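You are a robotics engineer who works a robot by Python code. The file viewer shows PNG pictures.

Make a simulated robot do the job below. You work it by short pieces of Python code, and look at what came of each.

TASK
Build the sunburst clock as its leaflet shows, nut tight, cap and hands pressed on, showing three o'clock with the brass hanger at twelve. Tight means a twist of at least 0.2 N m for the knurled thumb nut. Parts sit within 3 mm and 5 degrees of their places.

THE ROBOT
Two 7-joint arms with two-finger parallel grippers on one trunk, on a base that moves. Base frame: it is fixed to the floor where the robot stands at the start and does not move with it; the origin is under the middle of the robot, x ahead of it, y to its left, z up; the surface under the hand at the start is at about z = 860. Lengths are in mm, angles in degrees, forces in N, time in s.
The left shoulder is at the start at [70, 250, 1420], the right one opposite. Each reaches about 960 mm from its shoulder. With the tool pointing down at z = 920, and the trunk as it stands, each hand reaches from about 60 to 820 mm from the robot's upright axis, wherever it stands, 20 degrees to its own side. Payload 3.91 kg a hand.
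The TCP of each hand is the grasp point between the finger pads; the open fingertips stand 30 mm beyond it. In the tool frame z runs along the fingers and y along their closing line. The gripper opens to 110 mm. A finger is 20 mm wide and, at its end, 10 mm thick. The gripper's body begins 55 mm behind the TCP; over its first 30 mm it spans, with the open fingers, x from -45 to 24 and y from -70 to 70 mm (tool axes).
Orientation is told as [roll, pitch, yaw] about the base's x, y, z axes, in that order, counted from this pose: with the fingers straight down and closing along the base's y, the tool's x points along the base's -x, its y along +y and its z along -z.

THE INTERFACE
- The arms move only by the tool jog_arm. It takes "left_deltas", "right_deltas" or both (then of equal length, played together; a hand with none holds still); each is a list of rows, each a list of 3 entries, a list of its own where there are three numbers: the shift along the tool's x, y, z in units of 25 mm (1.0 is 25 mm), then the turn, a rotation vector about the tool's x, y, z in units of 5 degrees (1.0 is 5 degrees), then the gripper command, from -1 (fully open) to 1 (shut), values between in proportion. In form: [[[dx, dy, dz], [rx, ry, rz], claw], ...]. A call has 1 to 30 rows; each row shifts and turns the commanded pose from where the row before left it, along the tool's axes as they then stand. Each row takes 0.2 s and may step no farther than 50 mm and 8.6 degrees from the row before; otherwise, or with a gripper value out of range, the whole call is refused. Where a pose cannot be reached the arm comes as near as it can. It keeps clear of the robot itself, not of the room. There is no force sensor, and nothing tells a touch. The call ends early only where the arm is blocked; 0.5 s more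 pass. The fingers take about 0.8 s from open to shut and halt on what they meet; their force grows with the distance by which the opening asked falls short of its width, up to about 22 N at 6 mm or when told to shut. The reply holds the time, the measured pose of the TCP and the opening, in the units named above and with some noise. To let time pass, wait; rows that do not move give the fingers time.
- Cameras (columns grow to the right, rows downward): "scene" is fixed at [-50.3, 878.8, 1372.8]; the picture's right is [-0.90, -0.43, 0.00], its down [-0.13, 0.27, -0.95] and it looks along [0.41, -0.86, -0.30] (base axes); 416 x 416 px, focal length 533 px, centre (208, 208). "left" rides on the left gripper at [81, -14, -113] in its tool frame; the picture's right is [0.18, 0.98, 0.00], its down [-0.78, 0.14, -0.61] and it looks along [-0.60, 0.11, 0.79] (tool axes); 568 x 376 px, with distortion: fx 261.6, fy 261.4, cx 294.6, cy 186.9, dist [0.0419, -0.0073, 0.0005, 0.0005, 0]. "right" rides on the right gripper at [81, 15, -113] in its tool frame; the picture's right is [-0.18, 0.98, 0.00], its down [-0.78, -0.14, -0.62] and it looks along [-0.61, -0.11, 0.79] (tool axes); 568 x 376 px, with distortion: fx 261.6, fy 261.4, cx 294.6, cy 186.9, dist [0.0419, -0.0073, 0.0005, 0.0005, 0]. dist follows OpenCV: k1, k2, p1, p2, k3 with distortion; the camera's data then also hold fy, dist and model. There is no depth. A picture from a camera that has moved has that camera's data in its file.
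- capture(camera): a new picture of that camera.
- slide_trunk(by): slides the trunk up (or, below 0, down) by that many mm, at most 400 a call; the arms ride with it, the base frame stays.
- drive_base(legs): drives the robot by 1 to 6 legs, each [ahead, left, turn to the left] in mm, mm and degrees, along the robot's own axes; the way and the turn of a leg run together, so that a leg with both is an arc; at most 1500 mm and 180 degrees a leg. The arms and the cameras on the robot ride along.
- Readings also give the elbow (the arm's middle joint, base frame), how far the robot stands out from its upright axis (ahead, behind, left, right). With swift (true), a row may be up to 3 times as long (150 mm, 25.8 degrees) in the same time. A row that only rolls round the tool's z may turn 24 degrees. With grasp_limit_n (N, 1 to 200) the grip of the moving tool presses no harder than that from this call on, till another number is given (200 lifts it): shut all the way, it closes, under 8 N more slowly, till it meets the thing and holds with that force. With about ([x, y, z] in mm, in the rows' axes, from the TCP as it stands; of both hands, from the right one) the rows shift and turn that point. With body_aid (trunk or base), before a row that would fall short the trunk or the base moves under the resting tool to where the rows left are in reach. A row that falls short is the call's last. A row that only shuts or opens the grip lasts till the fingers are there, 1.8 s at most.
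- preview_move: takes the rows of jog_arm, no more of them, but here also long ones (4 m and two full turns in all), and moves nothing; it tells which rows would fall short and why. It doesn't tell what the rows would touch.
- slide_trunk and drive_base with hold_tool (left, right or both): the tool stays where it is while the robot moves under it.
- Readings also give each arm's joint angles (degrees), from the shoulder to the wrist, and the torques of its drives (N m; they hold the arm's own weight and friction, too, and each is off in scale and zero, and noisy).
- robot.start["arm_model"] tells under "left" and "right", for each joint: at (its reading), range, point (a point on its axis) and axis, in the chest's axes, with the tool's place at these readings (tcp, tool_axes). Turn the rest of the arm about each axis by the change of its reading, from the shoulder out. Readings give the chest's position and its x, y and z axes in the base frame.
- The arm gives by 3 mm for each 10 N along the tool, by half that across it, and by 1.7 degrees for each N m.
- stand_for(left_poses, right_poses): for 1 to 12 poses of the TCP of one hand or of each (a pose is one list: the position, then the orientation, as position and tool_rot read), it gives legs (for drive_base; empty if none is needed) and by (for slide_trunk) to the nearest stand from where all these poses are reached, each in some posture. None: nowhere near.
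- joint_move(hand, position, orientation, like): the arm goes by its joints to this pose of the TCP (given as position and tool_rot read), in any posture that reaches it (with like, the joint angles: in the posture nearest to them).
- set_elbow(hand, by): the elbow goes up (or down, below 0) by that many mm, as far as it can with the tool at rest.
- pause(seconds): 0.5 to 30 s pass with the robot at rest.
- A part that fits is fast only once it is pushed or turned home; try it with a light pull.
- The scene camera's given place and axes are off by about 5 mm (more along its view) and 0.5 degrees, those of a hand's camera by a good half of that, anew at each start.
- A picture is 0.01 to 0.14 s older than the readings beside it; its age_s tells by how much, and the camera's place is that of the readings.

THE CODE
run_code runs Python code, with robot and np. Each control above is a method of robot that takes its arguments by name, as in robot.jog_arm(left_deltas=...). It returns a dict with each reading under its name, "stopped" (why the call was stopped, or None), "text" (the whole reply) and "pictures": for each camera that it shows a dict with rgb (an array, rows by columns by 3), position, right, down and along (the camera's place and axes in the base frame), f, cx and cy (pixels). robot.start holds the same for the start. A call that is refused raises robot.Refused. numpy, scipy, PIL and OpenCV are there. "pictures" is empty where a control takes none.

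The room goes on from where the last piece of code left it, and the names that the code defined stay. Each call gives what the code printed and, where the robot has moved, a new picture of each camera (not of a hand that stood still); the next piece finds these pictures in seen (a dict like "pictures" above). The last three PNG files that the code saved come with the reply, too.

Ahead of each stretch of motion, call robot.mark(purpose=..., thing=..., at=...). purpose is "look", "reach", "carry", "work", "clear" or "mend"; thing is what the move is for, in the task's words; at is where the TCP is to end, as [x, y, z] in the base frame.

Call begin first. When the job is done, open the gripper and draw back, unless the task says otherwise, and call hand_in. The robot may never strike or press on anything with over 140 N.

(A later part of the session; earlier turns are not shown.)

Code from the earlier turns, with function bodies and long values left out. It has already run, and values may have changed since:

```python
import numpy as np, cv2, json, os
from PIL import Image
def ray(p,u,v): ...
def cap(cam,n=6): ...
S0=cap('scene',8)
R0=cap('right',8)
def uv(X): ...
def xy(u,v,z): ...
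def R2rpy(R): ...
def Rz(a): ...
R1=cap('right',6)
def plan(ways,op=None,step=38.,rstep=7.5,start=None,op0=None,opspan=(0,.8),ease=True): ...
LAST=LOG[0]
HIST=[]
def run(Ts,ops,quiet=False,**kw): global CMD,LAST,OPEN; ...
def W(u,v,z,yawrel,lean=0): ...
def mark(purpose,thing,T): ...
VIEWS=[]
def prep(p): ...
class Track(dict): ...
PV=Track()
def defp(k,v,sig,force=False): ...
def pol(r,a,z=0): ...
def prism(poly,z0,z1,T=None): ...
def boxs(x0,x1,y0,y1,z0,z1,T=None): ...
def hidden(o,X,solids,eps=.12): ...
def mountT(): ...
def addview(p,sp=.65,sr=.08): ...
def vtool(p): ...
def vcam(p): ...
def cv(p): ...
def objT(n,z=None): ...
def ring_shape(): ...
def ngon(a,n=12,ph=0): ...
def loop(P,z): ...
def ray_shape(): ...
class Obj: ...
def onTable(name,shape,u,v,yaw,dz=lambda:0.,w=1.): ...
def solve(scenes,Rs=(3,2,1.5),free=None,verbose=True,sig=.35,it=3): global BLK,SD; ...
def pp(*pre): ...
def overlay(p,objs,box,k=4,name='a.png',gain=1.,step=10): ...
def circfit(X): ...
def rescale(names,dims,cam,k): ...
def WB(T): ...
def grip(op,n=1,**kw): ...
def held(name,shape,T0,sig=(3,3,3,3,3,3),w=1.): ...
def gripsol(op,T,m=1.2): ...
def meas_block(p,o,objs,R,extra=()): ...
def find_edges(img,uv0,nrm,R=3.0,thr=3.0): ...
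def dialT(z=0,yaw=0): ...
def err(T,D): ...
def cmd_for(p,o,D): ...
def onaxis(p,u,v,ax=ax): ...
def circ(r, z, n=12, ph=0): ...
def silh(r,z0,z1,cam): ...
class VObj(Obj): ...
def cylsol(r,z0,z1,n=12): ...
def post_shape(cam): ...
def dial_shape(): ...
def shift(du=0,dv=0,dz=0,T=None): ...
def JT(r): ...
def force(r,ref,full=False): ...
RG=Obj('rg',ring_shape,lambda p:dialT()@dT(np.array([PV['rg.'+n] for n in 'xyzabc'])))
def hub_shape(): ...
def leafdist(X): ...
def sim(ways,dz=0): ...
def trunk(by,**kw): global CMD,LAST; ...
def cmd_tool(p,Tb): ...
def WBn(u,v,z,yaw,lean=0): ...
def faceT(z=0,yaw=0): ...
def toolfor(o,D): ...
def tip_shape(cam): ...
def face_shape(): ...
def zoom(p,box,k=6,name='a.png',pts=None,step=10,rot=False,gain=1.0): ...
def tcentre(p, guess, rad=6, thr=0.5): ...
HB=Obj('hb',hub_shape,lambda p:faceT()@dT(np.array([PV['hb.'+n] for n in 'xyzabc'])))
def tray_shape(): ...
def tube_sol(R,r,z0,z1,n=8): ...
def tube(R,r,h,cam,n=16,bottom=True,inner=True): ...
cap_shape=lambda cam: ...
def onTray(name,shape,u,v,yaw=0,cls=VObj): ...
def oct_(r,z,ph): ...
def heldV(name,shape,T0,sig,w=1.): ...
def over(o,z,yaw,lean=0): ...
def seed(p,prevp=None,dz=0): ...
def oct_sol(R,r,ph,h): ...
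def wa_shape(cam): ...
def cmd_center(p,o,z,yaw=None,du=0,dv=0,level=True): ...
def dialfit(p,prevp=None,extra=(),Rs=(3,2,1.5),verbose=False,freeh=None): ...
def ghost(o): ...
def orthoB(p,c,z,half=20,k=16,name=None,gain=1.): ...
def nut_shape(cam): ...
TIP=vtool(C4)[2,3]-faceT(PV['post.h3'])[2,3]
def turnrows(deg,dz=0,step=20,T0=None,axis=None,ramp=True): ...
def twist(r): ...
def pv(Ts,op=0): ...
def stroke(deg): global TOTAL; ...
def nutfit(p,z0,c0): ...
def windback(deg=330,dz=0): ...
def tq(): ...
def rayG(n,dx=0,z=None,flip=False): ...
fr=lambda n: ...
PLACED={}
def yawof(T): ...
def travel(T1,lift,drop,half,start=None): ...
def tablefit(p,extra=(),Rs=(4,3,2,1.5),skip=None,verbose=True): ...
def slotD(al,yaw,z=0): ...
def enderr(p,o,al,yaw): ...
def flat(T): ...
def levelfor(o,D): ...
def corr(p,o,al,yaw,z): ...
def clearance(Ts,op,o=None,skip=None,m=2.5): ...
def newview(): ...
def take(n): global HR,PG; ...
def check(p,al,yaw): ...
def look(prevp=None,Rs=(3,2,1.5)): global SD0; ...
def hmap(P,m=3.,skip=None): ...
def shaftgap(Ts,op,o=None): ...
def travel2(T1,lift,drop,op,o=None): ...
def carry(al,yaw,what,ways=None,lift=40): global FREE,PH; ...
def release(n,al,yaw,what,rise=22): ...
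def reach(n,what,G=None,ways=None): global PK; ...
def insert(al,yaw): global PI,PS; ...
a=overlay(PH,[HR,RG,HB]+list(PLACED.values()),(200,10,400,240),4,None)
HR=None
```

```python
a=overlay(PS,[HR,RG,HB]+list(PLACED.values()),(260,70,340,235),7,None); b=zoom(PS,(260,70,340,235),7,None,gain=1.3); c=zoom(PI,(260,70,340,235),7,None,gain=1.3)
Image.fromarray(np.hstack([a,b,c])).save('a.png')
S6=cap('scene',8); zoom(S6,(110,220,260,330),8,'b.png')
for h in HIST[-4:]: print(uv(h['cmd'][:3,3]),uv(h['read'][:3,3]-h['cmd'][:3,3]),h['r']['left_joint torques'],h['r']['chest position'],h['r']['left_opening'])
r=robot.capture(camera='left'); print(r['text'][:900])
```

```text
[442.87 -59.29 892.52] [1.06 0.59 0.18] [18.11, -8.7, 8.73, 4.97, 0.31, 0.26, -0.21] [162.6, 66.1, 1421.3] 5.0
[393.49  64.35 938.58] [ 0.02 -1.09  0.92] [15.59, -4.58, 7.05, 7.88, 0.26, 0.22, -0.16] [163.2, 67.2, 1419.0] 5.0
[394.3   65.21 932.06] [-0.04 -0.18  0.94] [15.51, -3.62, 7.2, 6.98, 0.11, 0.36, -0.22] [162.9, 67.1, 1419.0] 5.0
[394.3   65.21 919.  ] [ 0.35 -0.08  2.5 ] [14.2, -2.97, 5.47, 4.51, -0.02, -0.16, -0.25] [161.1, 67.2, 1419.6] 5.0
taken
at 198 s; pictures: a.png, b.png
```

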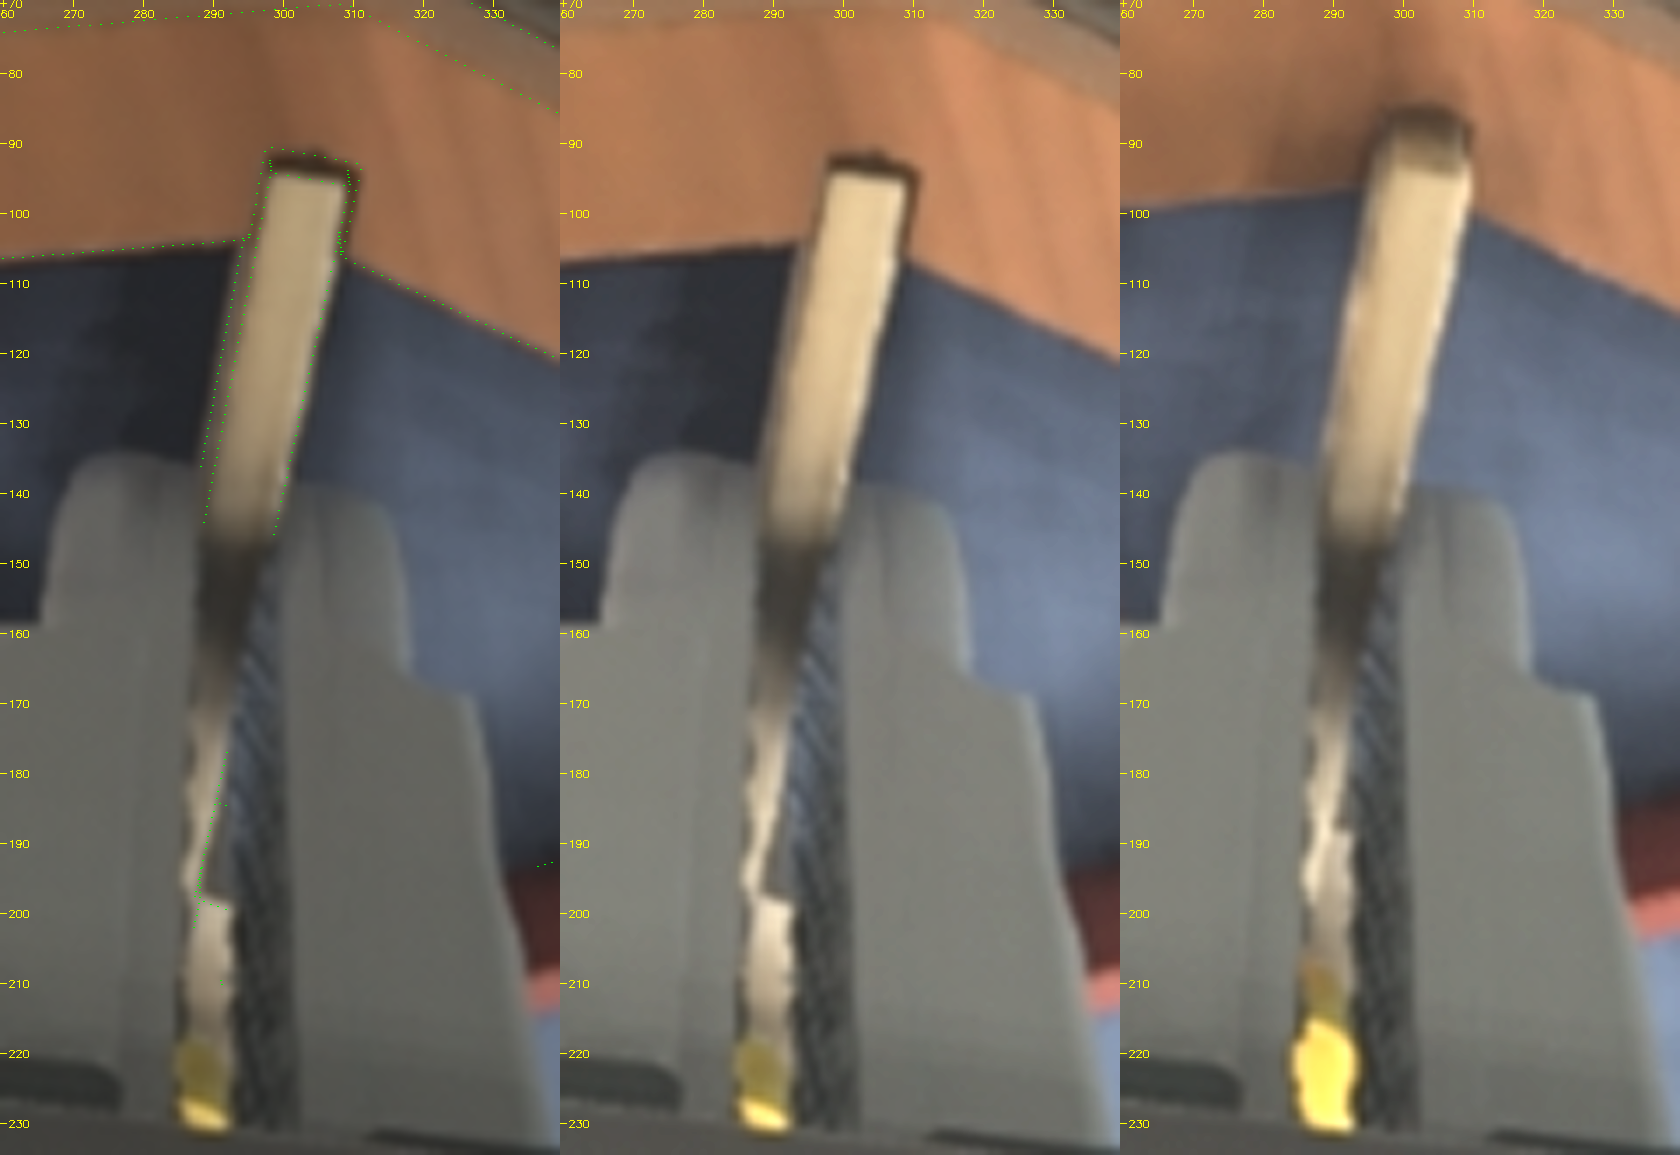

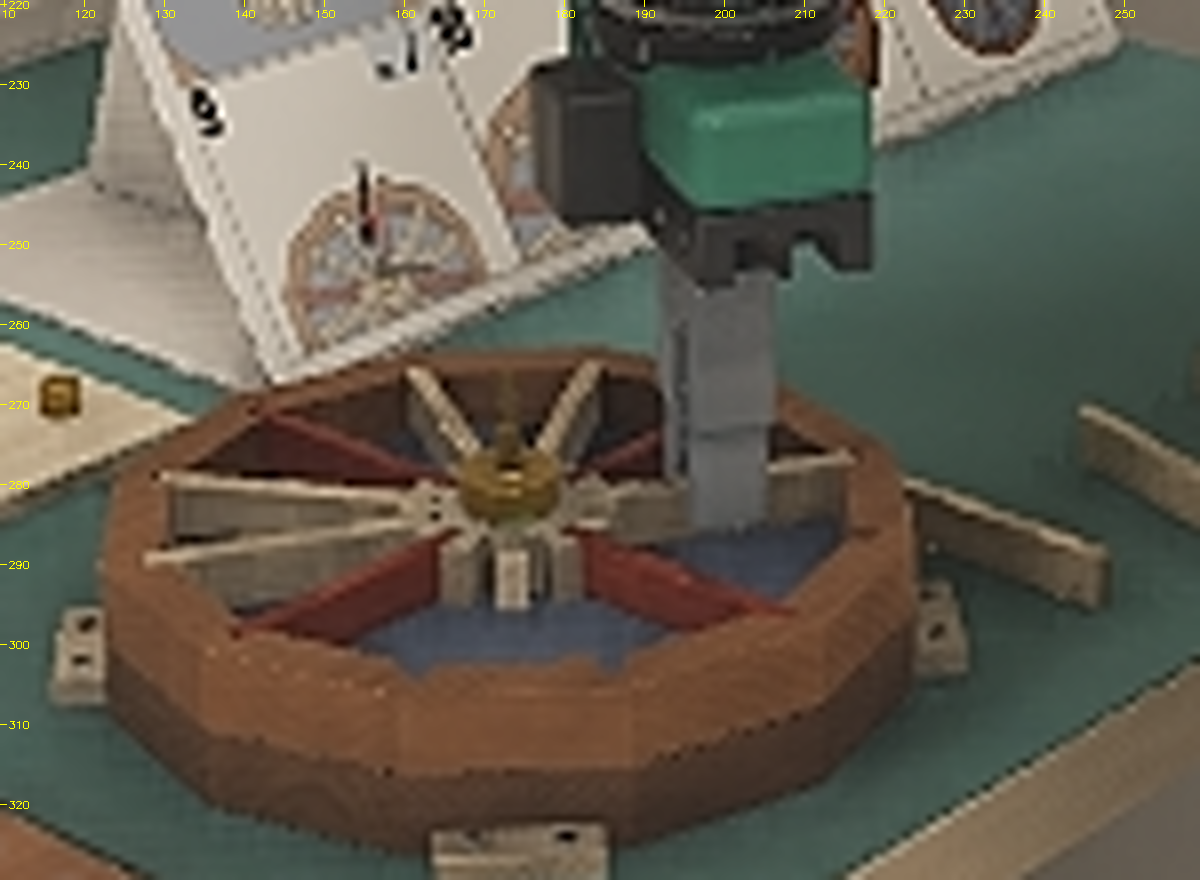

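```python
VT={p['tag']:p for p in VIEWS}
pairs=[('r7','E2','E4','E5'),('r4','F12','F14','F15'),('r9','F17','F19','F20'),('r3','F22','F24','F25'),('r12','F28','F30','F31'),('r1','F33','F35','F36'),('r2','F38','F40','F41'),('r5','F43','F45','F46'),('r6','F48','F50','F51')]
for n,a,m,b in pairs:
    A,M,B=VT[a],VT[m],VT[b]
    print(n,'vision %.2f'%(vtool(B)[2,3]-vtool(A)[2,3]),'reading %.2f'%(B['tool'][2,3]-A['tool'][2,3]),'cmd %.2f'%(B['cmd'][2,3]-A['cmd'][2,3]),'give vis %.2f'%((vtool(B)[2,3]-B['cmd'][2,3])-(vtool(M)[2,3]-M['cmd'][2,3])),'give read %.2f'%((B['tool'][2,3]-B['cmd'][2,3])-(M['tool'][2,3]-M['cmd'][2,3])))
print('face-table',faceT()[2,3]-PV['zt'])
print(force(LAST,[HIST[-2]['r'],HIST[-3]['r']],full=True))
```

```text
r7 vision 26.66 reading 26.61 cmd 26.62 give vis -0.08 give read -0.18
r4 vision 27.38 reading 25.59 cmd 25.64 give vis 0.77 give read 1.12
r9 vision 27.21 reading 26.53 cmd 25.60 give vis 0.64 give read 1.20
r3 vision 27.41 reading 26.65 cmd 25.68 give vis 0.79 give read 0.31
r12 vision 28.04 reading 27.39 cmd 25.57 give vis 1.44 give read 1.40
r1 vision 27.26 reading 26.39 cmd 25.70 give vis 0.53 give read 0.56
r2 vision 27.26 reading 26.95 cmd 25.77 give vis 0.55 give read 0.10
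r5 vision 27.31 reading 26.99 cmd 26.71 give vis 0.47 give read 1.21
r6 vision 29.21 reading 29.00 cmd 26.48 give vis 2.31 give read 2.30
face-table 27.42697707692605
(array([-1.65,  2.43, 10.39,  0.03, -0.28,  0.06]), array([ 0.06,  0.01,  0.01, -0.02,  0.  , -0.  , -0.  ]))
at 198 s; pictures: none, as the robot has not moved
```

```python
ref=[HIST[-2]['r'],HIST[-3]['r']]
T=shift(0,0,-2); mark('work','pale ray',T); run([shift(0,0,-1),T],[0,0],quiet=True); print(force(LAST,ref)[0],force(LAST,ref,True)[0])
P2=look(PS); check(P2,240,60)
overlay(P2,[HR,RG,HB]+list(PLACED.values()),(260,70,340,235),6,'a.png')
```

```text
[ 0.87  1.75 17.29] [ 0.29 -1.32 16.27  0.66 -0.15 -0.04]
F52 tool-cmd [ 0.55 -0.53  5.03] rot [-0.    0.01  0.13]
F52/rg n510 r0.32  F52/face n40 r1.13  F52/pr7 n83 r0.23  F52/pr9 n72 r0.84  F52/pr2 n63 r0.20  F52/pr5 n121 r0.50
   held [-0.14 -0.01 -0.03 -0.05 -0.07  0.01] actual-cmd [-0.47 -0.67  5.11] sd [0.04 0.05 0.07]
   ray vs slot: along 0.25 | hub end lat -0.19 z 1.90 | ring end lat -0.13 z 1.52 | rot [ 0.04 -0.29 -0.04]
at 198 s; pictures: scene, a.png
```

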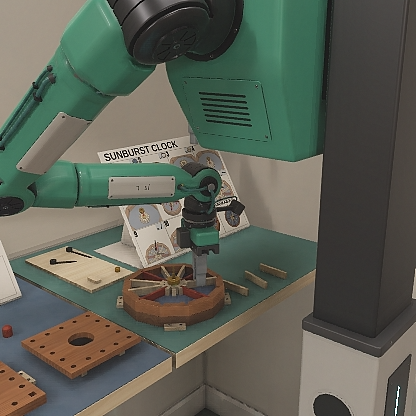

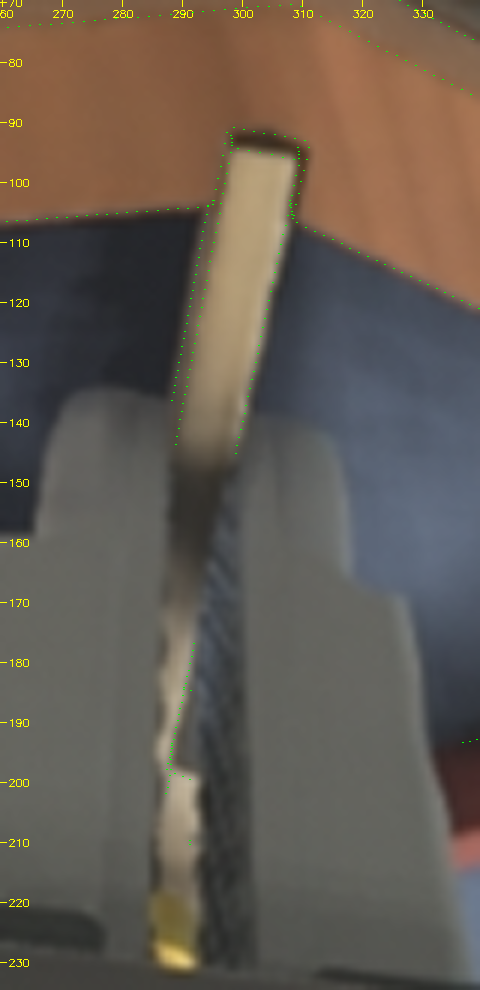

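```python
ims=[zoom(VT[t],(280,78,320,150),10,None,gain=1.2) for t in ('F47','F48','F49','F50','F51')]
Image.fromarray(np.hstack(ims)).save('a.png')
ims=[zoom(VT[t],(275,140,305,235),10,None,gain=1.2) for t in ('F47','F48','F49','F50','F51')]
Image.fromarray(np.hstack(ims)).save('b.png')
```

```text
at 198 s; pictures: a.png, b.png
```

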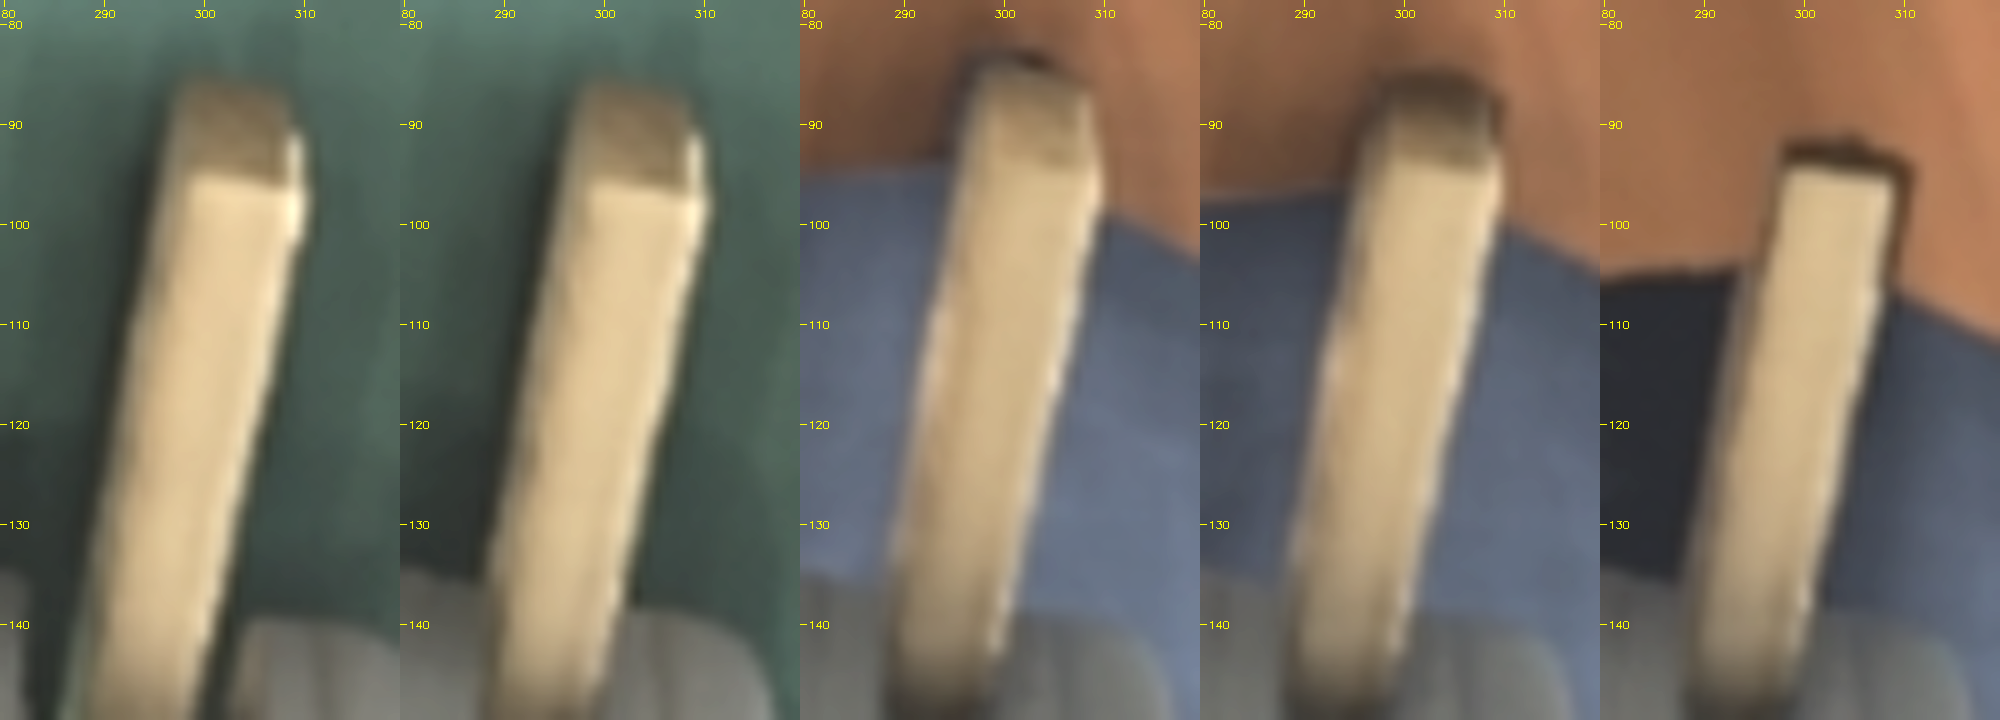

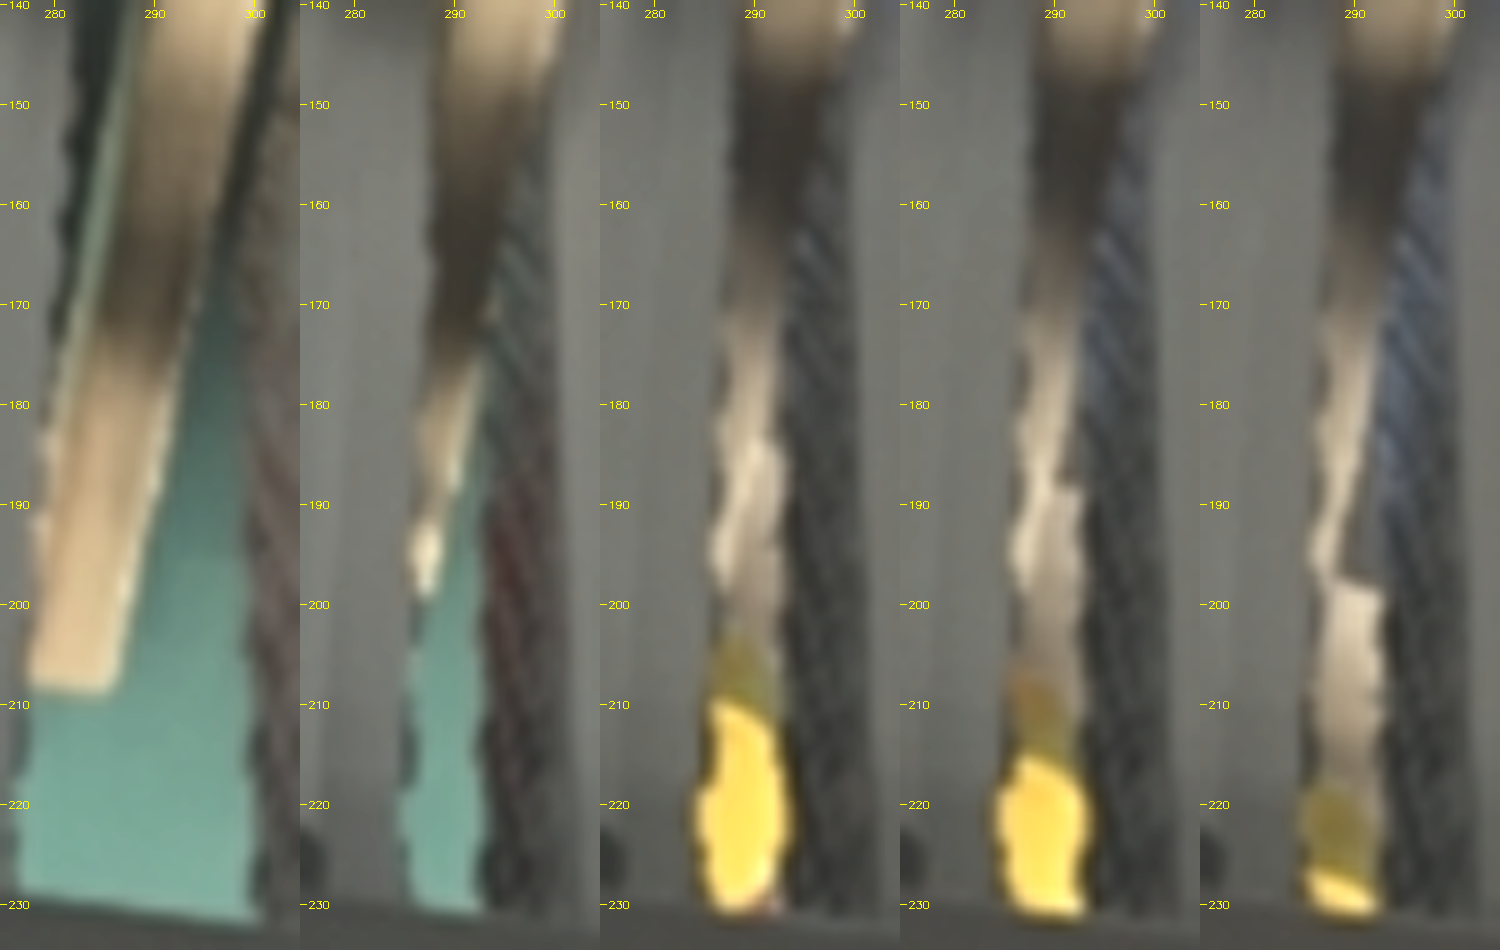

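```python
mark('clear','pale ray',shift(0,0,26)); run([shift(0,0,4.2)],[0],quiet=True)
release('r6',240,60,'pale ray',rise=21); HR=None
P3=look(None,(4,3,2,1.5))
solve([(P3,[PLACED['r6'],ghost(HB),ghost(RG)])],(2,1.5),free=lambda k:k in('pr6.x','pr6.y','pr6.z','pr6.c')); pp('pr6')
overlay(P3,[RG,HB]+list(PLACED.values()),(200,60,400,240),5,'a.png')
S6=cap('scene',8); zoom(S6,(110,220,260,330),8,'b.png')
# reach of the last three
for n in('r8','r10','r11'):
    for ln in ((0,) if n!='r11' else (0,6,-6,10,-10)):
        G=W(PV[n+'.u'],PV[n+'.v'],PV['zt']+TIP+2.8,PV[n+'.yaw'],ln); Ts,ops=plan([shift(0,0,55,G),G],step=45); print(n,ln,uv(G[:3,2]),pv(Ts,12)[:330])
```

```text
t 200.7 open 11.6
F53 tool-cmd [-0.06 -1.03 -0.94] rot [-0.11  0.04  0.08]
F53/hb n13 r0.59  F53/rg n491 r0.30  F53/face n55 r1.37  F53/pr7 n77 r0.32  F53/pr4 n9 r0.34  F53/pr9 n60 r0.52  F53/pr2 n95 r0.21  F53/pr5 n100 r0.26  F53/pr6 n87 r0.57
F53/pr6 n88 r0.39
pr6.x=0.63(0.29)  pr6.y=0.15(0.14)  pr6.z=0.28(0.93)  pr6.a=0.00(0.00)  pr6.b=0.00(0.00)  pr6.c=0.02(0.29)
r8 0 [ 0.  0. -1.] every row is in reach
r10 0 [ 0.  0. -1.] every row is in reach
r11 0 [ 0.  0. -1.] left hand would fall short: row 7, 8, 9, 10, 11 (row 7: the arm would meet the robot's body; short by 4.0 mm and 2.0 degrees; no clear posture reaches the last pose from here; it does with the base -100.0 mm ahead and 0.0 to the left; it does with the tool turned by [-14.0, 5.0, 0.0] degrees about the base axes; with body_aid th
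r11 6 [-0.1   0.01 -0.99] left hand would fall short: row 8, 9, 10, 11 (row 8: the arm would meet the robot's body; short by 5.0 mm and 4.0 degrees; the last pose is in reach with the trunk moved by -250.0 mm; with body_aid the robot looks for a place from which the rows are in reach)
r11 -6 [ 0.1  -0.01 -0.99] left hand would fall short: row 7, 8, 9, 10, 11 (row 7: the arm would meet the robot's body; short by 12.0 mm and 6.0 degrees; no clear posture reaches the last pose from here; it does with the base -100.0 mm ahead and 0.0 to the left; it does with the tool turned by [-14.0, 5.0, -2.0] degrees about the base axes; with body_aid 
r11 10 [-0.17  0.01 -0.98] left hand would fall short: row 10, 11, 12 (row 10: the arm would meet the robot's body; short by 2.0 mm and 5.0 degrees; the last pose is in reach with the trunk moved by -150.0 mm; with body_aid the robot looks for a place from which the rows are in reach)
r11 -10 [ 0.17 -0.01 -0.98] left hand would fall short: row 7, 8, 9, 10, 11, 12 (row 7: the arm would meet the robot's body; short by 9.0 mm and 3.0 degrees; no clear posture reaches the last pose from here; it does with the base -71.0 mm ahead and -71.0 to the left; it does with the tool turned by [-14.0, 5.0, -3.0] degrees about the base axes; with body_
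at 201 s; pictures: scene, left, a.png, b.png
```

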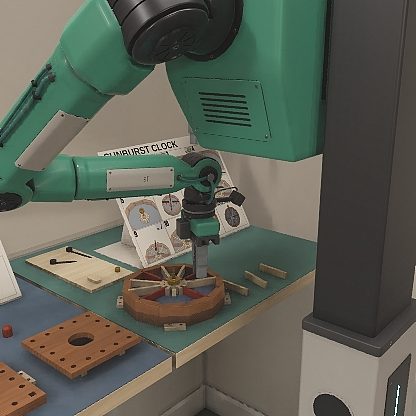

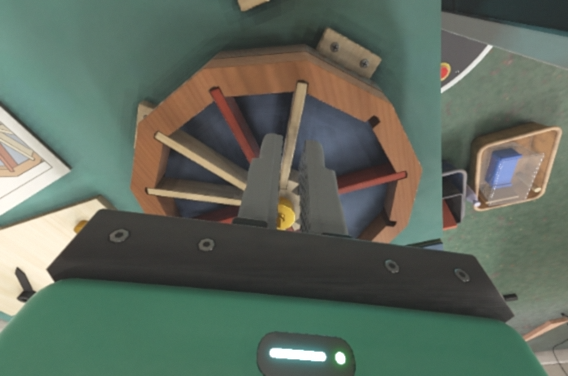

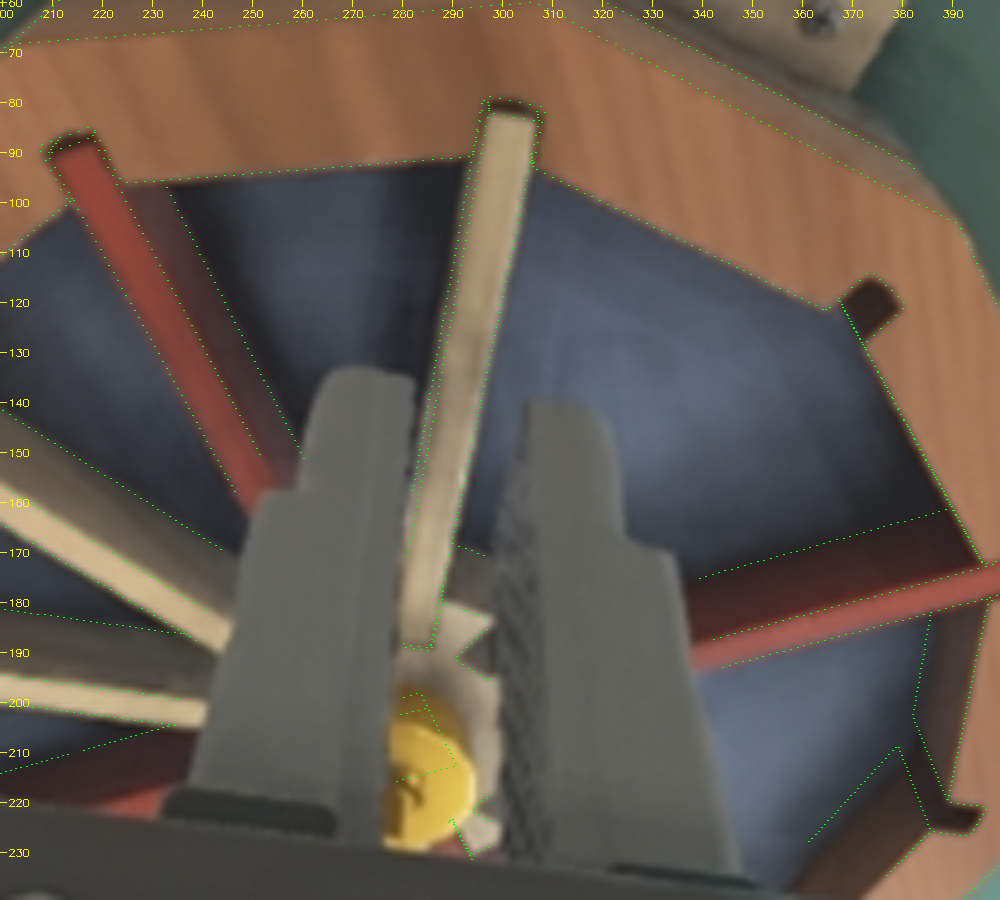

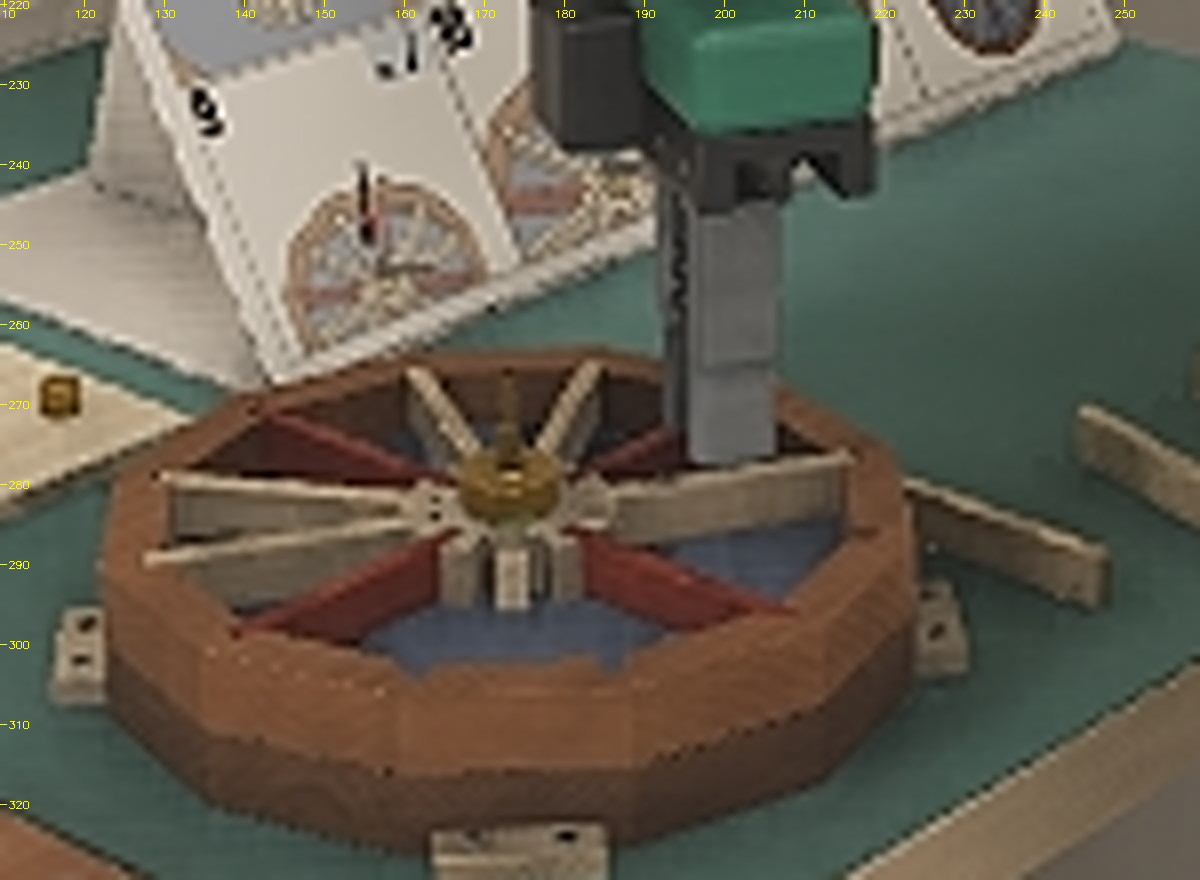

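```python
for k in 'xyzabc': PV['pr6.'+k]=0
n='r11'
for ln,dx,fl in [(12,0,0),(14,0,0),(16,0,0),(18,0,0),(20,0,0),(10,6,0),(12,6,0),(14,6,0),(0,0,1),(6,0,1),(-6,0,1)]:
    G=W(PV[n+'.u']+dx,PV[n+'.v'],PV['zt']+TIP+2.8,PV[n+'.yaw']+180*fl,ln)
    G[:3,3]-=(G[:3,2]*26-np.array([0,0,-26.]))
    ways=[W(360,-60,950,(PV[n+'.yaw']+180*fl)*.75+15,ln*.7),shift(0,0,30,G),G]
    Ts,ops=plan(ways,step=45,rstep=8); print(ln,dx,fl,len(Ts),uv(G[:3,3]),uv(G[:3,2]),pv(Ts[:30],12)[:200])
```

```text
12 0 0 11 [ 350.11 -136.57  891.95] [-0.21  0.01 -0.98] left hand would fall short: row 10, 11 (row 10: the arm would meet the robot's body; short by 21.0 mm and 3.0 degrees; the last pose is in reach with the trunk moved by -100.0 mm; with body_aid the ro
14 0 0 11 [ 350.99 -136.63  891.75] [-0.24  0.02 -0.97] left hand would fall short: row 10, 11 (row 10: the arm would meet the robot's body; short by 17.0 mm and 2.0 degrees; the last pose is in reach with the trunk moved by -100.0 mm; with body_aid the ro
16 0 0 11 [ 351.86 -136.69  891.51] [-0.28  0.02 -0.96] left hand would fall short: row 10, 11 (row 10: the arm would meet the robot's body; short by 11.0 mm and 2.0 degrees; the last pose is in reach with the trunk moved by -100.0 mm; with body_aid the ro
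18 0 0 11 [ 352.73 -136.75  891.25] [-0.31  0.02 -0.95] left hand would fall short: row 10, 11 (row 10: the arm would meet the robot's body; short by 11.0 mm and 2.0 degrees; the last pose is in reach with the trunk moved by -50.0 mm; with body_aid the rob
20 0 0 11 [ 353.58 -136.8   890.95] [-0.34  0.02 -0.94] left hand would fall short: row 10, 11 (row 10: the arm would meet the robot's body; short by 10.0 mm and 1.0 degrees; the last pose is in reach with the trunk moved by -50.0 mm; with body_aid the rob
10 6 0 11 [ 355.22 -136.51  892.13] [-0.17  0.01 -0.98] left hand would fall short: row 10, 11 (row 10: the arm would meet the robot's body; short by 21.0 mm and 3.0 degrees; the last pose is in reach with the trunk moved by -100.0 mm; with body_aid the ro
12 6 0 11 [ 356.11 -136.57  891.95] [-0.21  0.01 -0.98] left hand would fall short: row 10, 11 (row 10: the arm would meet the robot's body; short by 17.0 mm and 2.0 degrees; the last pose is in reach with the trunk moved by -100.0 mm; with body_aid the ro
14 6 0 11 [ 356.99 -136.63  891.75] [-0.24  0.02 -0.97] left hand would fall short: row 10, 11 (row 10: the arm would meet the robot's body; short by 14.0 mm and 2.0 degrees; the last pose is in reach with the trunk moved by -100.0 mm; with body_aid the ro
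0 0 1 17 [ 344.71 -136.21  892.52] [ 0.  0. -1.] left hand would fall short: row 14, 15 (row 14: the arm would meet the robot's body; short by 6.0 mm and 2.0 degrees; the last pose is in reach with the trunk moved by -600.0 mm; with body_aid the rob
6 0 1 17 [ 342.   -136.02  892.38] [ 0.1  -0.01 -0.99] left hand would fall short: row 14, 15, 16 (row 14: the arm would meet the robot's body; short by 4.0 mm and 1.0 degrees; the last pose is in reach with the trunk moved by -600.0 mm; with body_aid the
-6 0 1 17 [ 347.42 -136.39  892.38] [-0.1   0.01 -0.99] left hand would fall short: row 15, 16, 17 (row 15: the arm would meet the robot's body; short by 11.0 mm and 4.0 degrees; the last pose is in reach with the trunk moved by -250.0 mm; with body_aid th
at 201 s; pictures: scene
```

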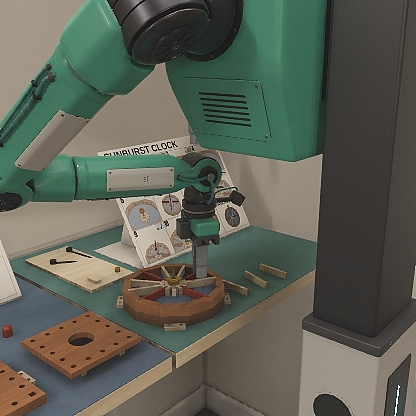

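```python
G0=rayG('r11'); bc=np.array(LAST['chest position']); print(LAST['text'][:1500])
def test(d=(0,0,0),turn=0,G=G0):
    B=np.eye(4); B[:3,:3]=Rz(-turn); c=xy(134,113,0); B[:3,3]=c-B[:3,:3]@c-xy(*d); Gs=B@G
    Ts,ops=plan([W(370,-30,950,25),shift(0,0,35,Gs),Gs],step=40); t=pv(Ts,12); return t[:120] if 'every' not in t else 'ok'
for d,tu in [((-20,0,0),0),((-35,0,0),0),((-50,0,0),0),((-65,0,0),0),((-80,0,0),0),((0,0,-50),0),((0,0,-100),0),((0,0,-150),0),((0,0,40),0),((0,0,0),-4),((0,0,0),-7),((0,0,0),-10),((0,-20,0),0),((0,-35,0),0)]:
    print(d,tu,test(d,tu))
def p6(T): return [float(x) for x in np.r_[T[:3,3],R2rpy(T[:3,:3])]]
r=robot.stand_for(left_poses=[p6(G0),p6(shift(0,0,50,G0)),p6(W(372,85,920,30))]); print(r['text'])
```

```text
time: 200.7
left_position: [396.5, -42.9, 941.5]
left_tool_rot: [0.1, 0.0, 44.6]
left_opening: 11.6
left_joint angles: [52.1, 10.5, -107.8, 114.7, -134.1, 86.3, -8.1]
left_joint torques: [15.17, -4.29, 7.26, 8.07, 0.23, 0.34, -0.06]
left_elbow: [605.9, 261.0, 1172.7]
right_position: [536.4, -387.9, 1158.1]
right_tool_rot: [0.1, 0.1, -15.5]
right_opening: 109.9
right_joint angles: [-47.1, 132.9, 21.1, 118.9, 102.5, -48.2, 49.7]
right_joint torques: [18.52, 8.87, 4.68, -1.41, 0.01, -0.15, 0.04]
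right_elbow: [289.9, -524.7, 1591.6]
left joints allow a turn about the tool's z of: [200.0, -210.0]
trunk travel left (down, up): [-855.0, 85.0]
robot x, y, heading: [158.7, 73.4, -15.5]
stands out: [546.0, 290.0, 377.0, 628.0]
chest position: [164.0, 65.2, 1418.6]
chest axes: [[0.9636, -0.2674, -0.0032], [0.2674, 0.9636, 0.0013], [0.0028, -0.0022, 1.0]]
(-20, 0, 0) 0 left hand would fall short: row 9, 10 (row 9: the arm would meet the robot's body; short by 13.0 mm and 5.0 degrees; the
(-35, 0, 0) 0 left hand would fall short: row 9, 11 (row 9: the arm would meet the robot's body; short by 8.0 mm and 3.0 degrees; the 
(-50, 0, 0) 0 left hand would fall short: row 10, 11 (row 10: the arm would meet the robot's body; short by 18.0 mm and 2.0 degrees; t
(-65, 0, 0) 0 left hand would fall short: row 10 (row 10: the arm would meet the robot's body; short by 11.0 mm and 1.0 degrees; the l
(-80, 0, 0) 0 ok
(0, 0, -50) 0 left hand would fall short: row 9 (row 9: the arm would meet the robot's body; short by 15.0 mm and 5.0 degrees; no clea
(0, 0, -100) 0 left hand would fall short: row 9 (row 9: the arm would meet the robot's body; short by 15.0 mm and 4.0 degrees; no clea
(0, 0, -150) 0 left hand would fall short: row 11 (row 11: the arm would meet the robot's body; short by 18.0 mm and 6.0 degrees; no cl
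(0, 0, 40) 0 left hand would fall short: row 9, 10, 11 (row 9: the arm would meet the robot's body; short by 30.0 mm and 7.0 degrees;
(0, 0, 0) -4 left hand would fall short: row 11 (row 11: the arm would meet the robot's body; short by 16.0 mm and 0.0 degrees; the l
(0, 0, 0) -7 ok
(0, 0, 0) -10 ok
(0, -20, 0) 0 left hand would fall short: row 11 (row 11: the arm would meet the robot's body; short by 6.0 mm and 0.0 degrees; the la
(0, -35, 0) 0 ok
legs: [[0.0, -75.0, 0.0]]
by: 0.0
at 201 s; pictures: scene
```

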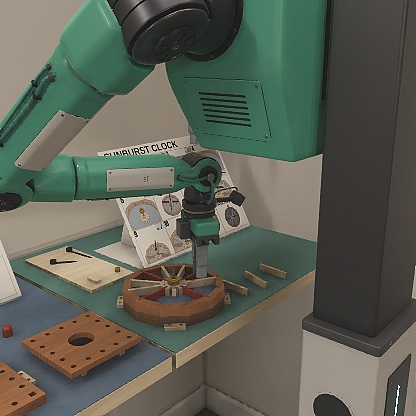

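```python
Rn=cap('right',4); Sn=cap('scene',6)
Image.fromarray(cv2.resize(Rn['rgb'],None,fx=2,fy=2,interpolation=cv2.INTER_CUBIC)).save('a.png')
zoom(Sn,(200,120,416,330),5,'b.png',gain=1.3)
print(uv(np.array(Rn['position'])))
Image.fromarray(np.hstack([cv2.resize(R0['rgb'],None,fx=1.5,fy=1.5),cv2.resize(R1['rgb'],None,fx=1.5,fy=1.5)])).save('c.png')
```

```text
[ 538.92 -216.35 1272.4 ]
at 201 s; pictures: a.png, b.png, c.png
```

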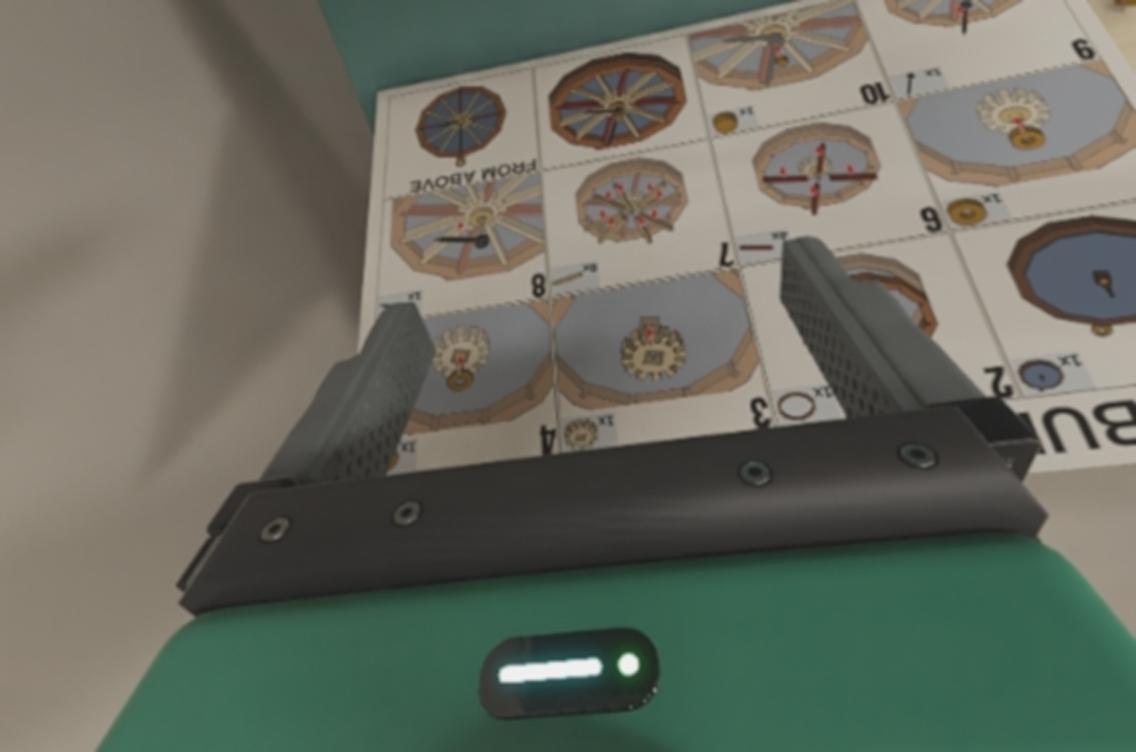

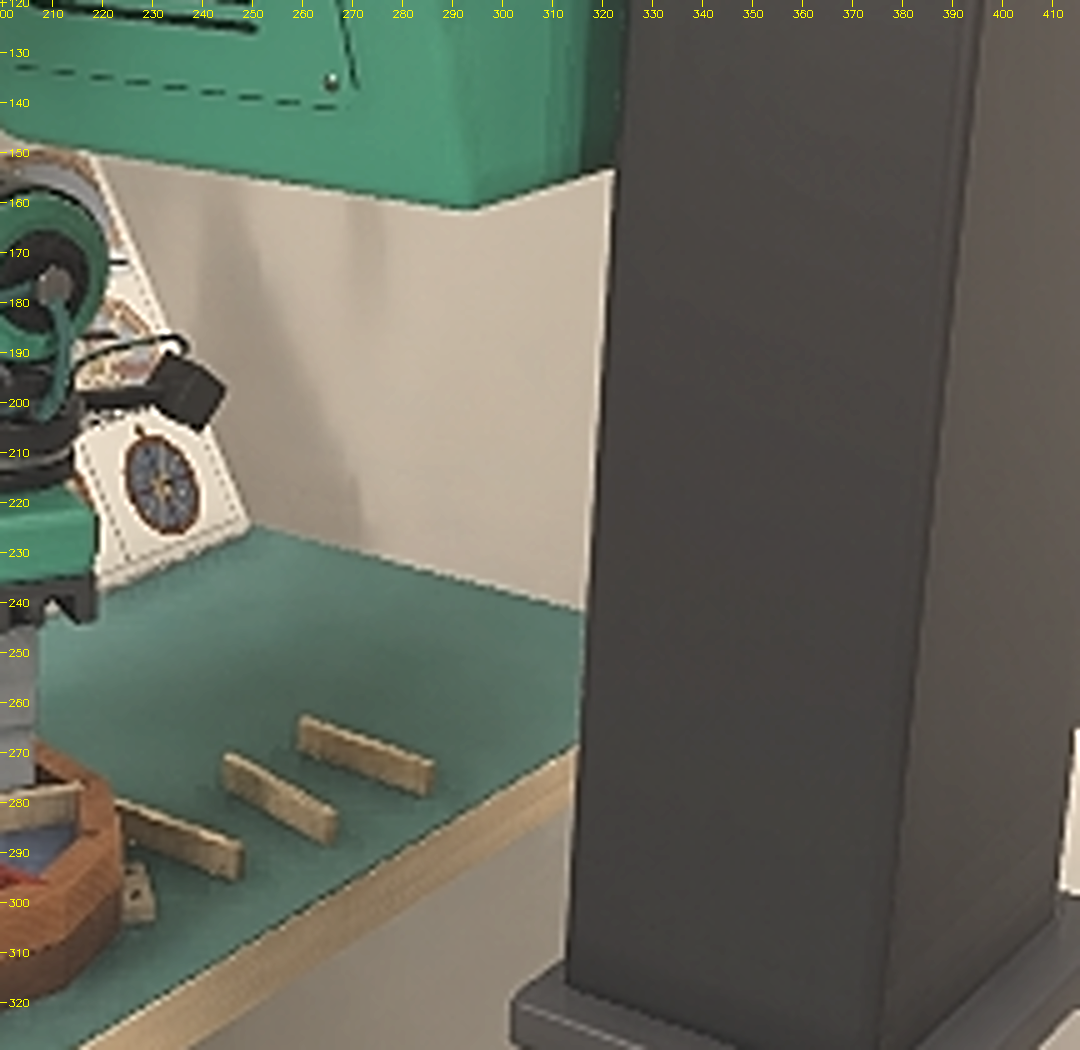

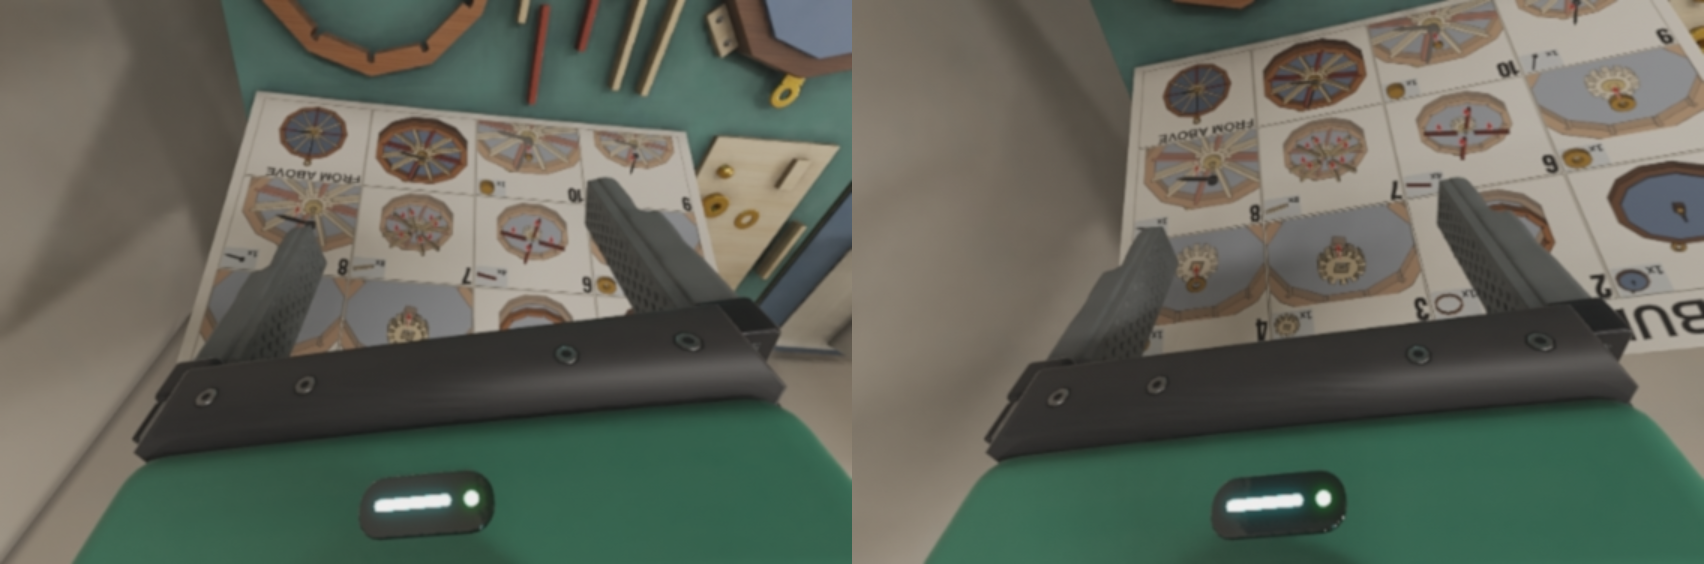

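```python
o=uv(np.array(R0['position']))
for px in [(5/1.5,560/1.5),(100/1.5,435/1.5),(185/1.5,318/1.5)]:
    d=uv(ray(R0,*px)); print('corner',[(o+d*(U_-o[0])/d[0]).round(0) for U_ in(886,905)])
zoom(Sn,(150,330,330,416),6,'a.png',gain=1.5); zoom(S0,(100,200,416,416),4,'b.png',gain=1.3)
print(robot.start['stands out'],robot.start['right_elbow'],uv(np.array(robot.start['right_elbow'])))
```

```text
corner [array([ 886., -521., 1149.]), array([ 905., -535., 1144.])]
corner [array([ 886., -521., 1042.]), array([ 905., -535., 1032.])]
corner [array([ 886., -525.,  869.]), array([ 905., -540.,  850.])]
[626.0, 290.0, 443.0, 628.0] [289.7, -540.8, 1597.2] [ 423.69 -443.71 1597.2 ]
at 201 s; pictures: a.png, b.png
```

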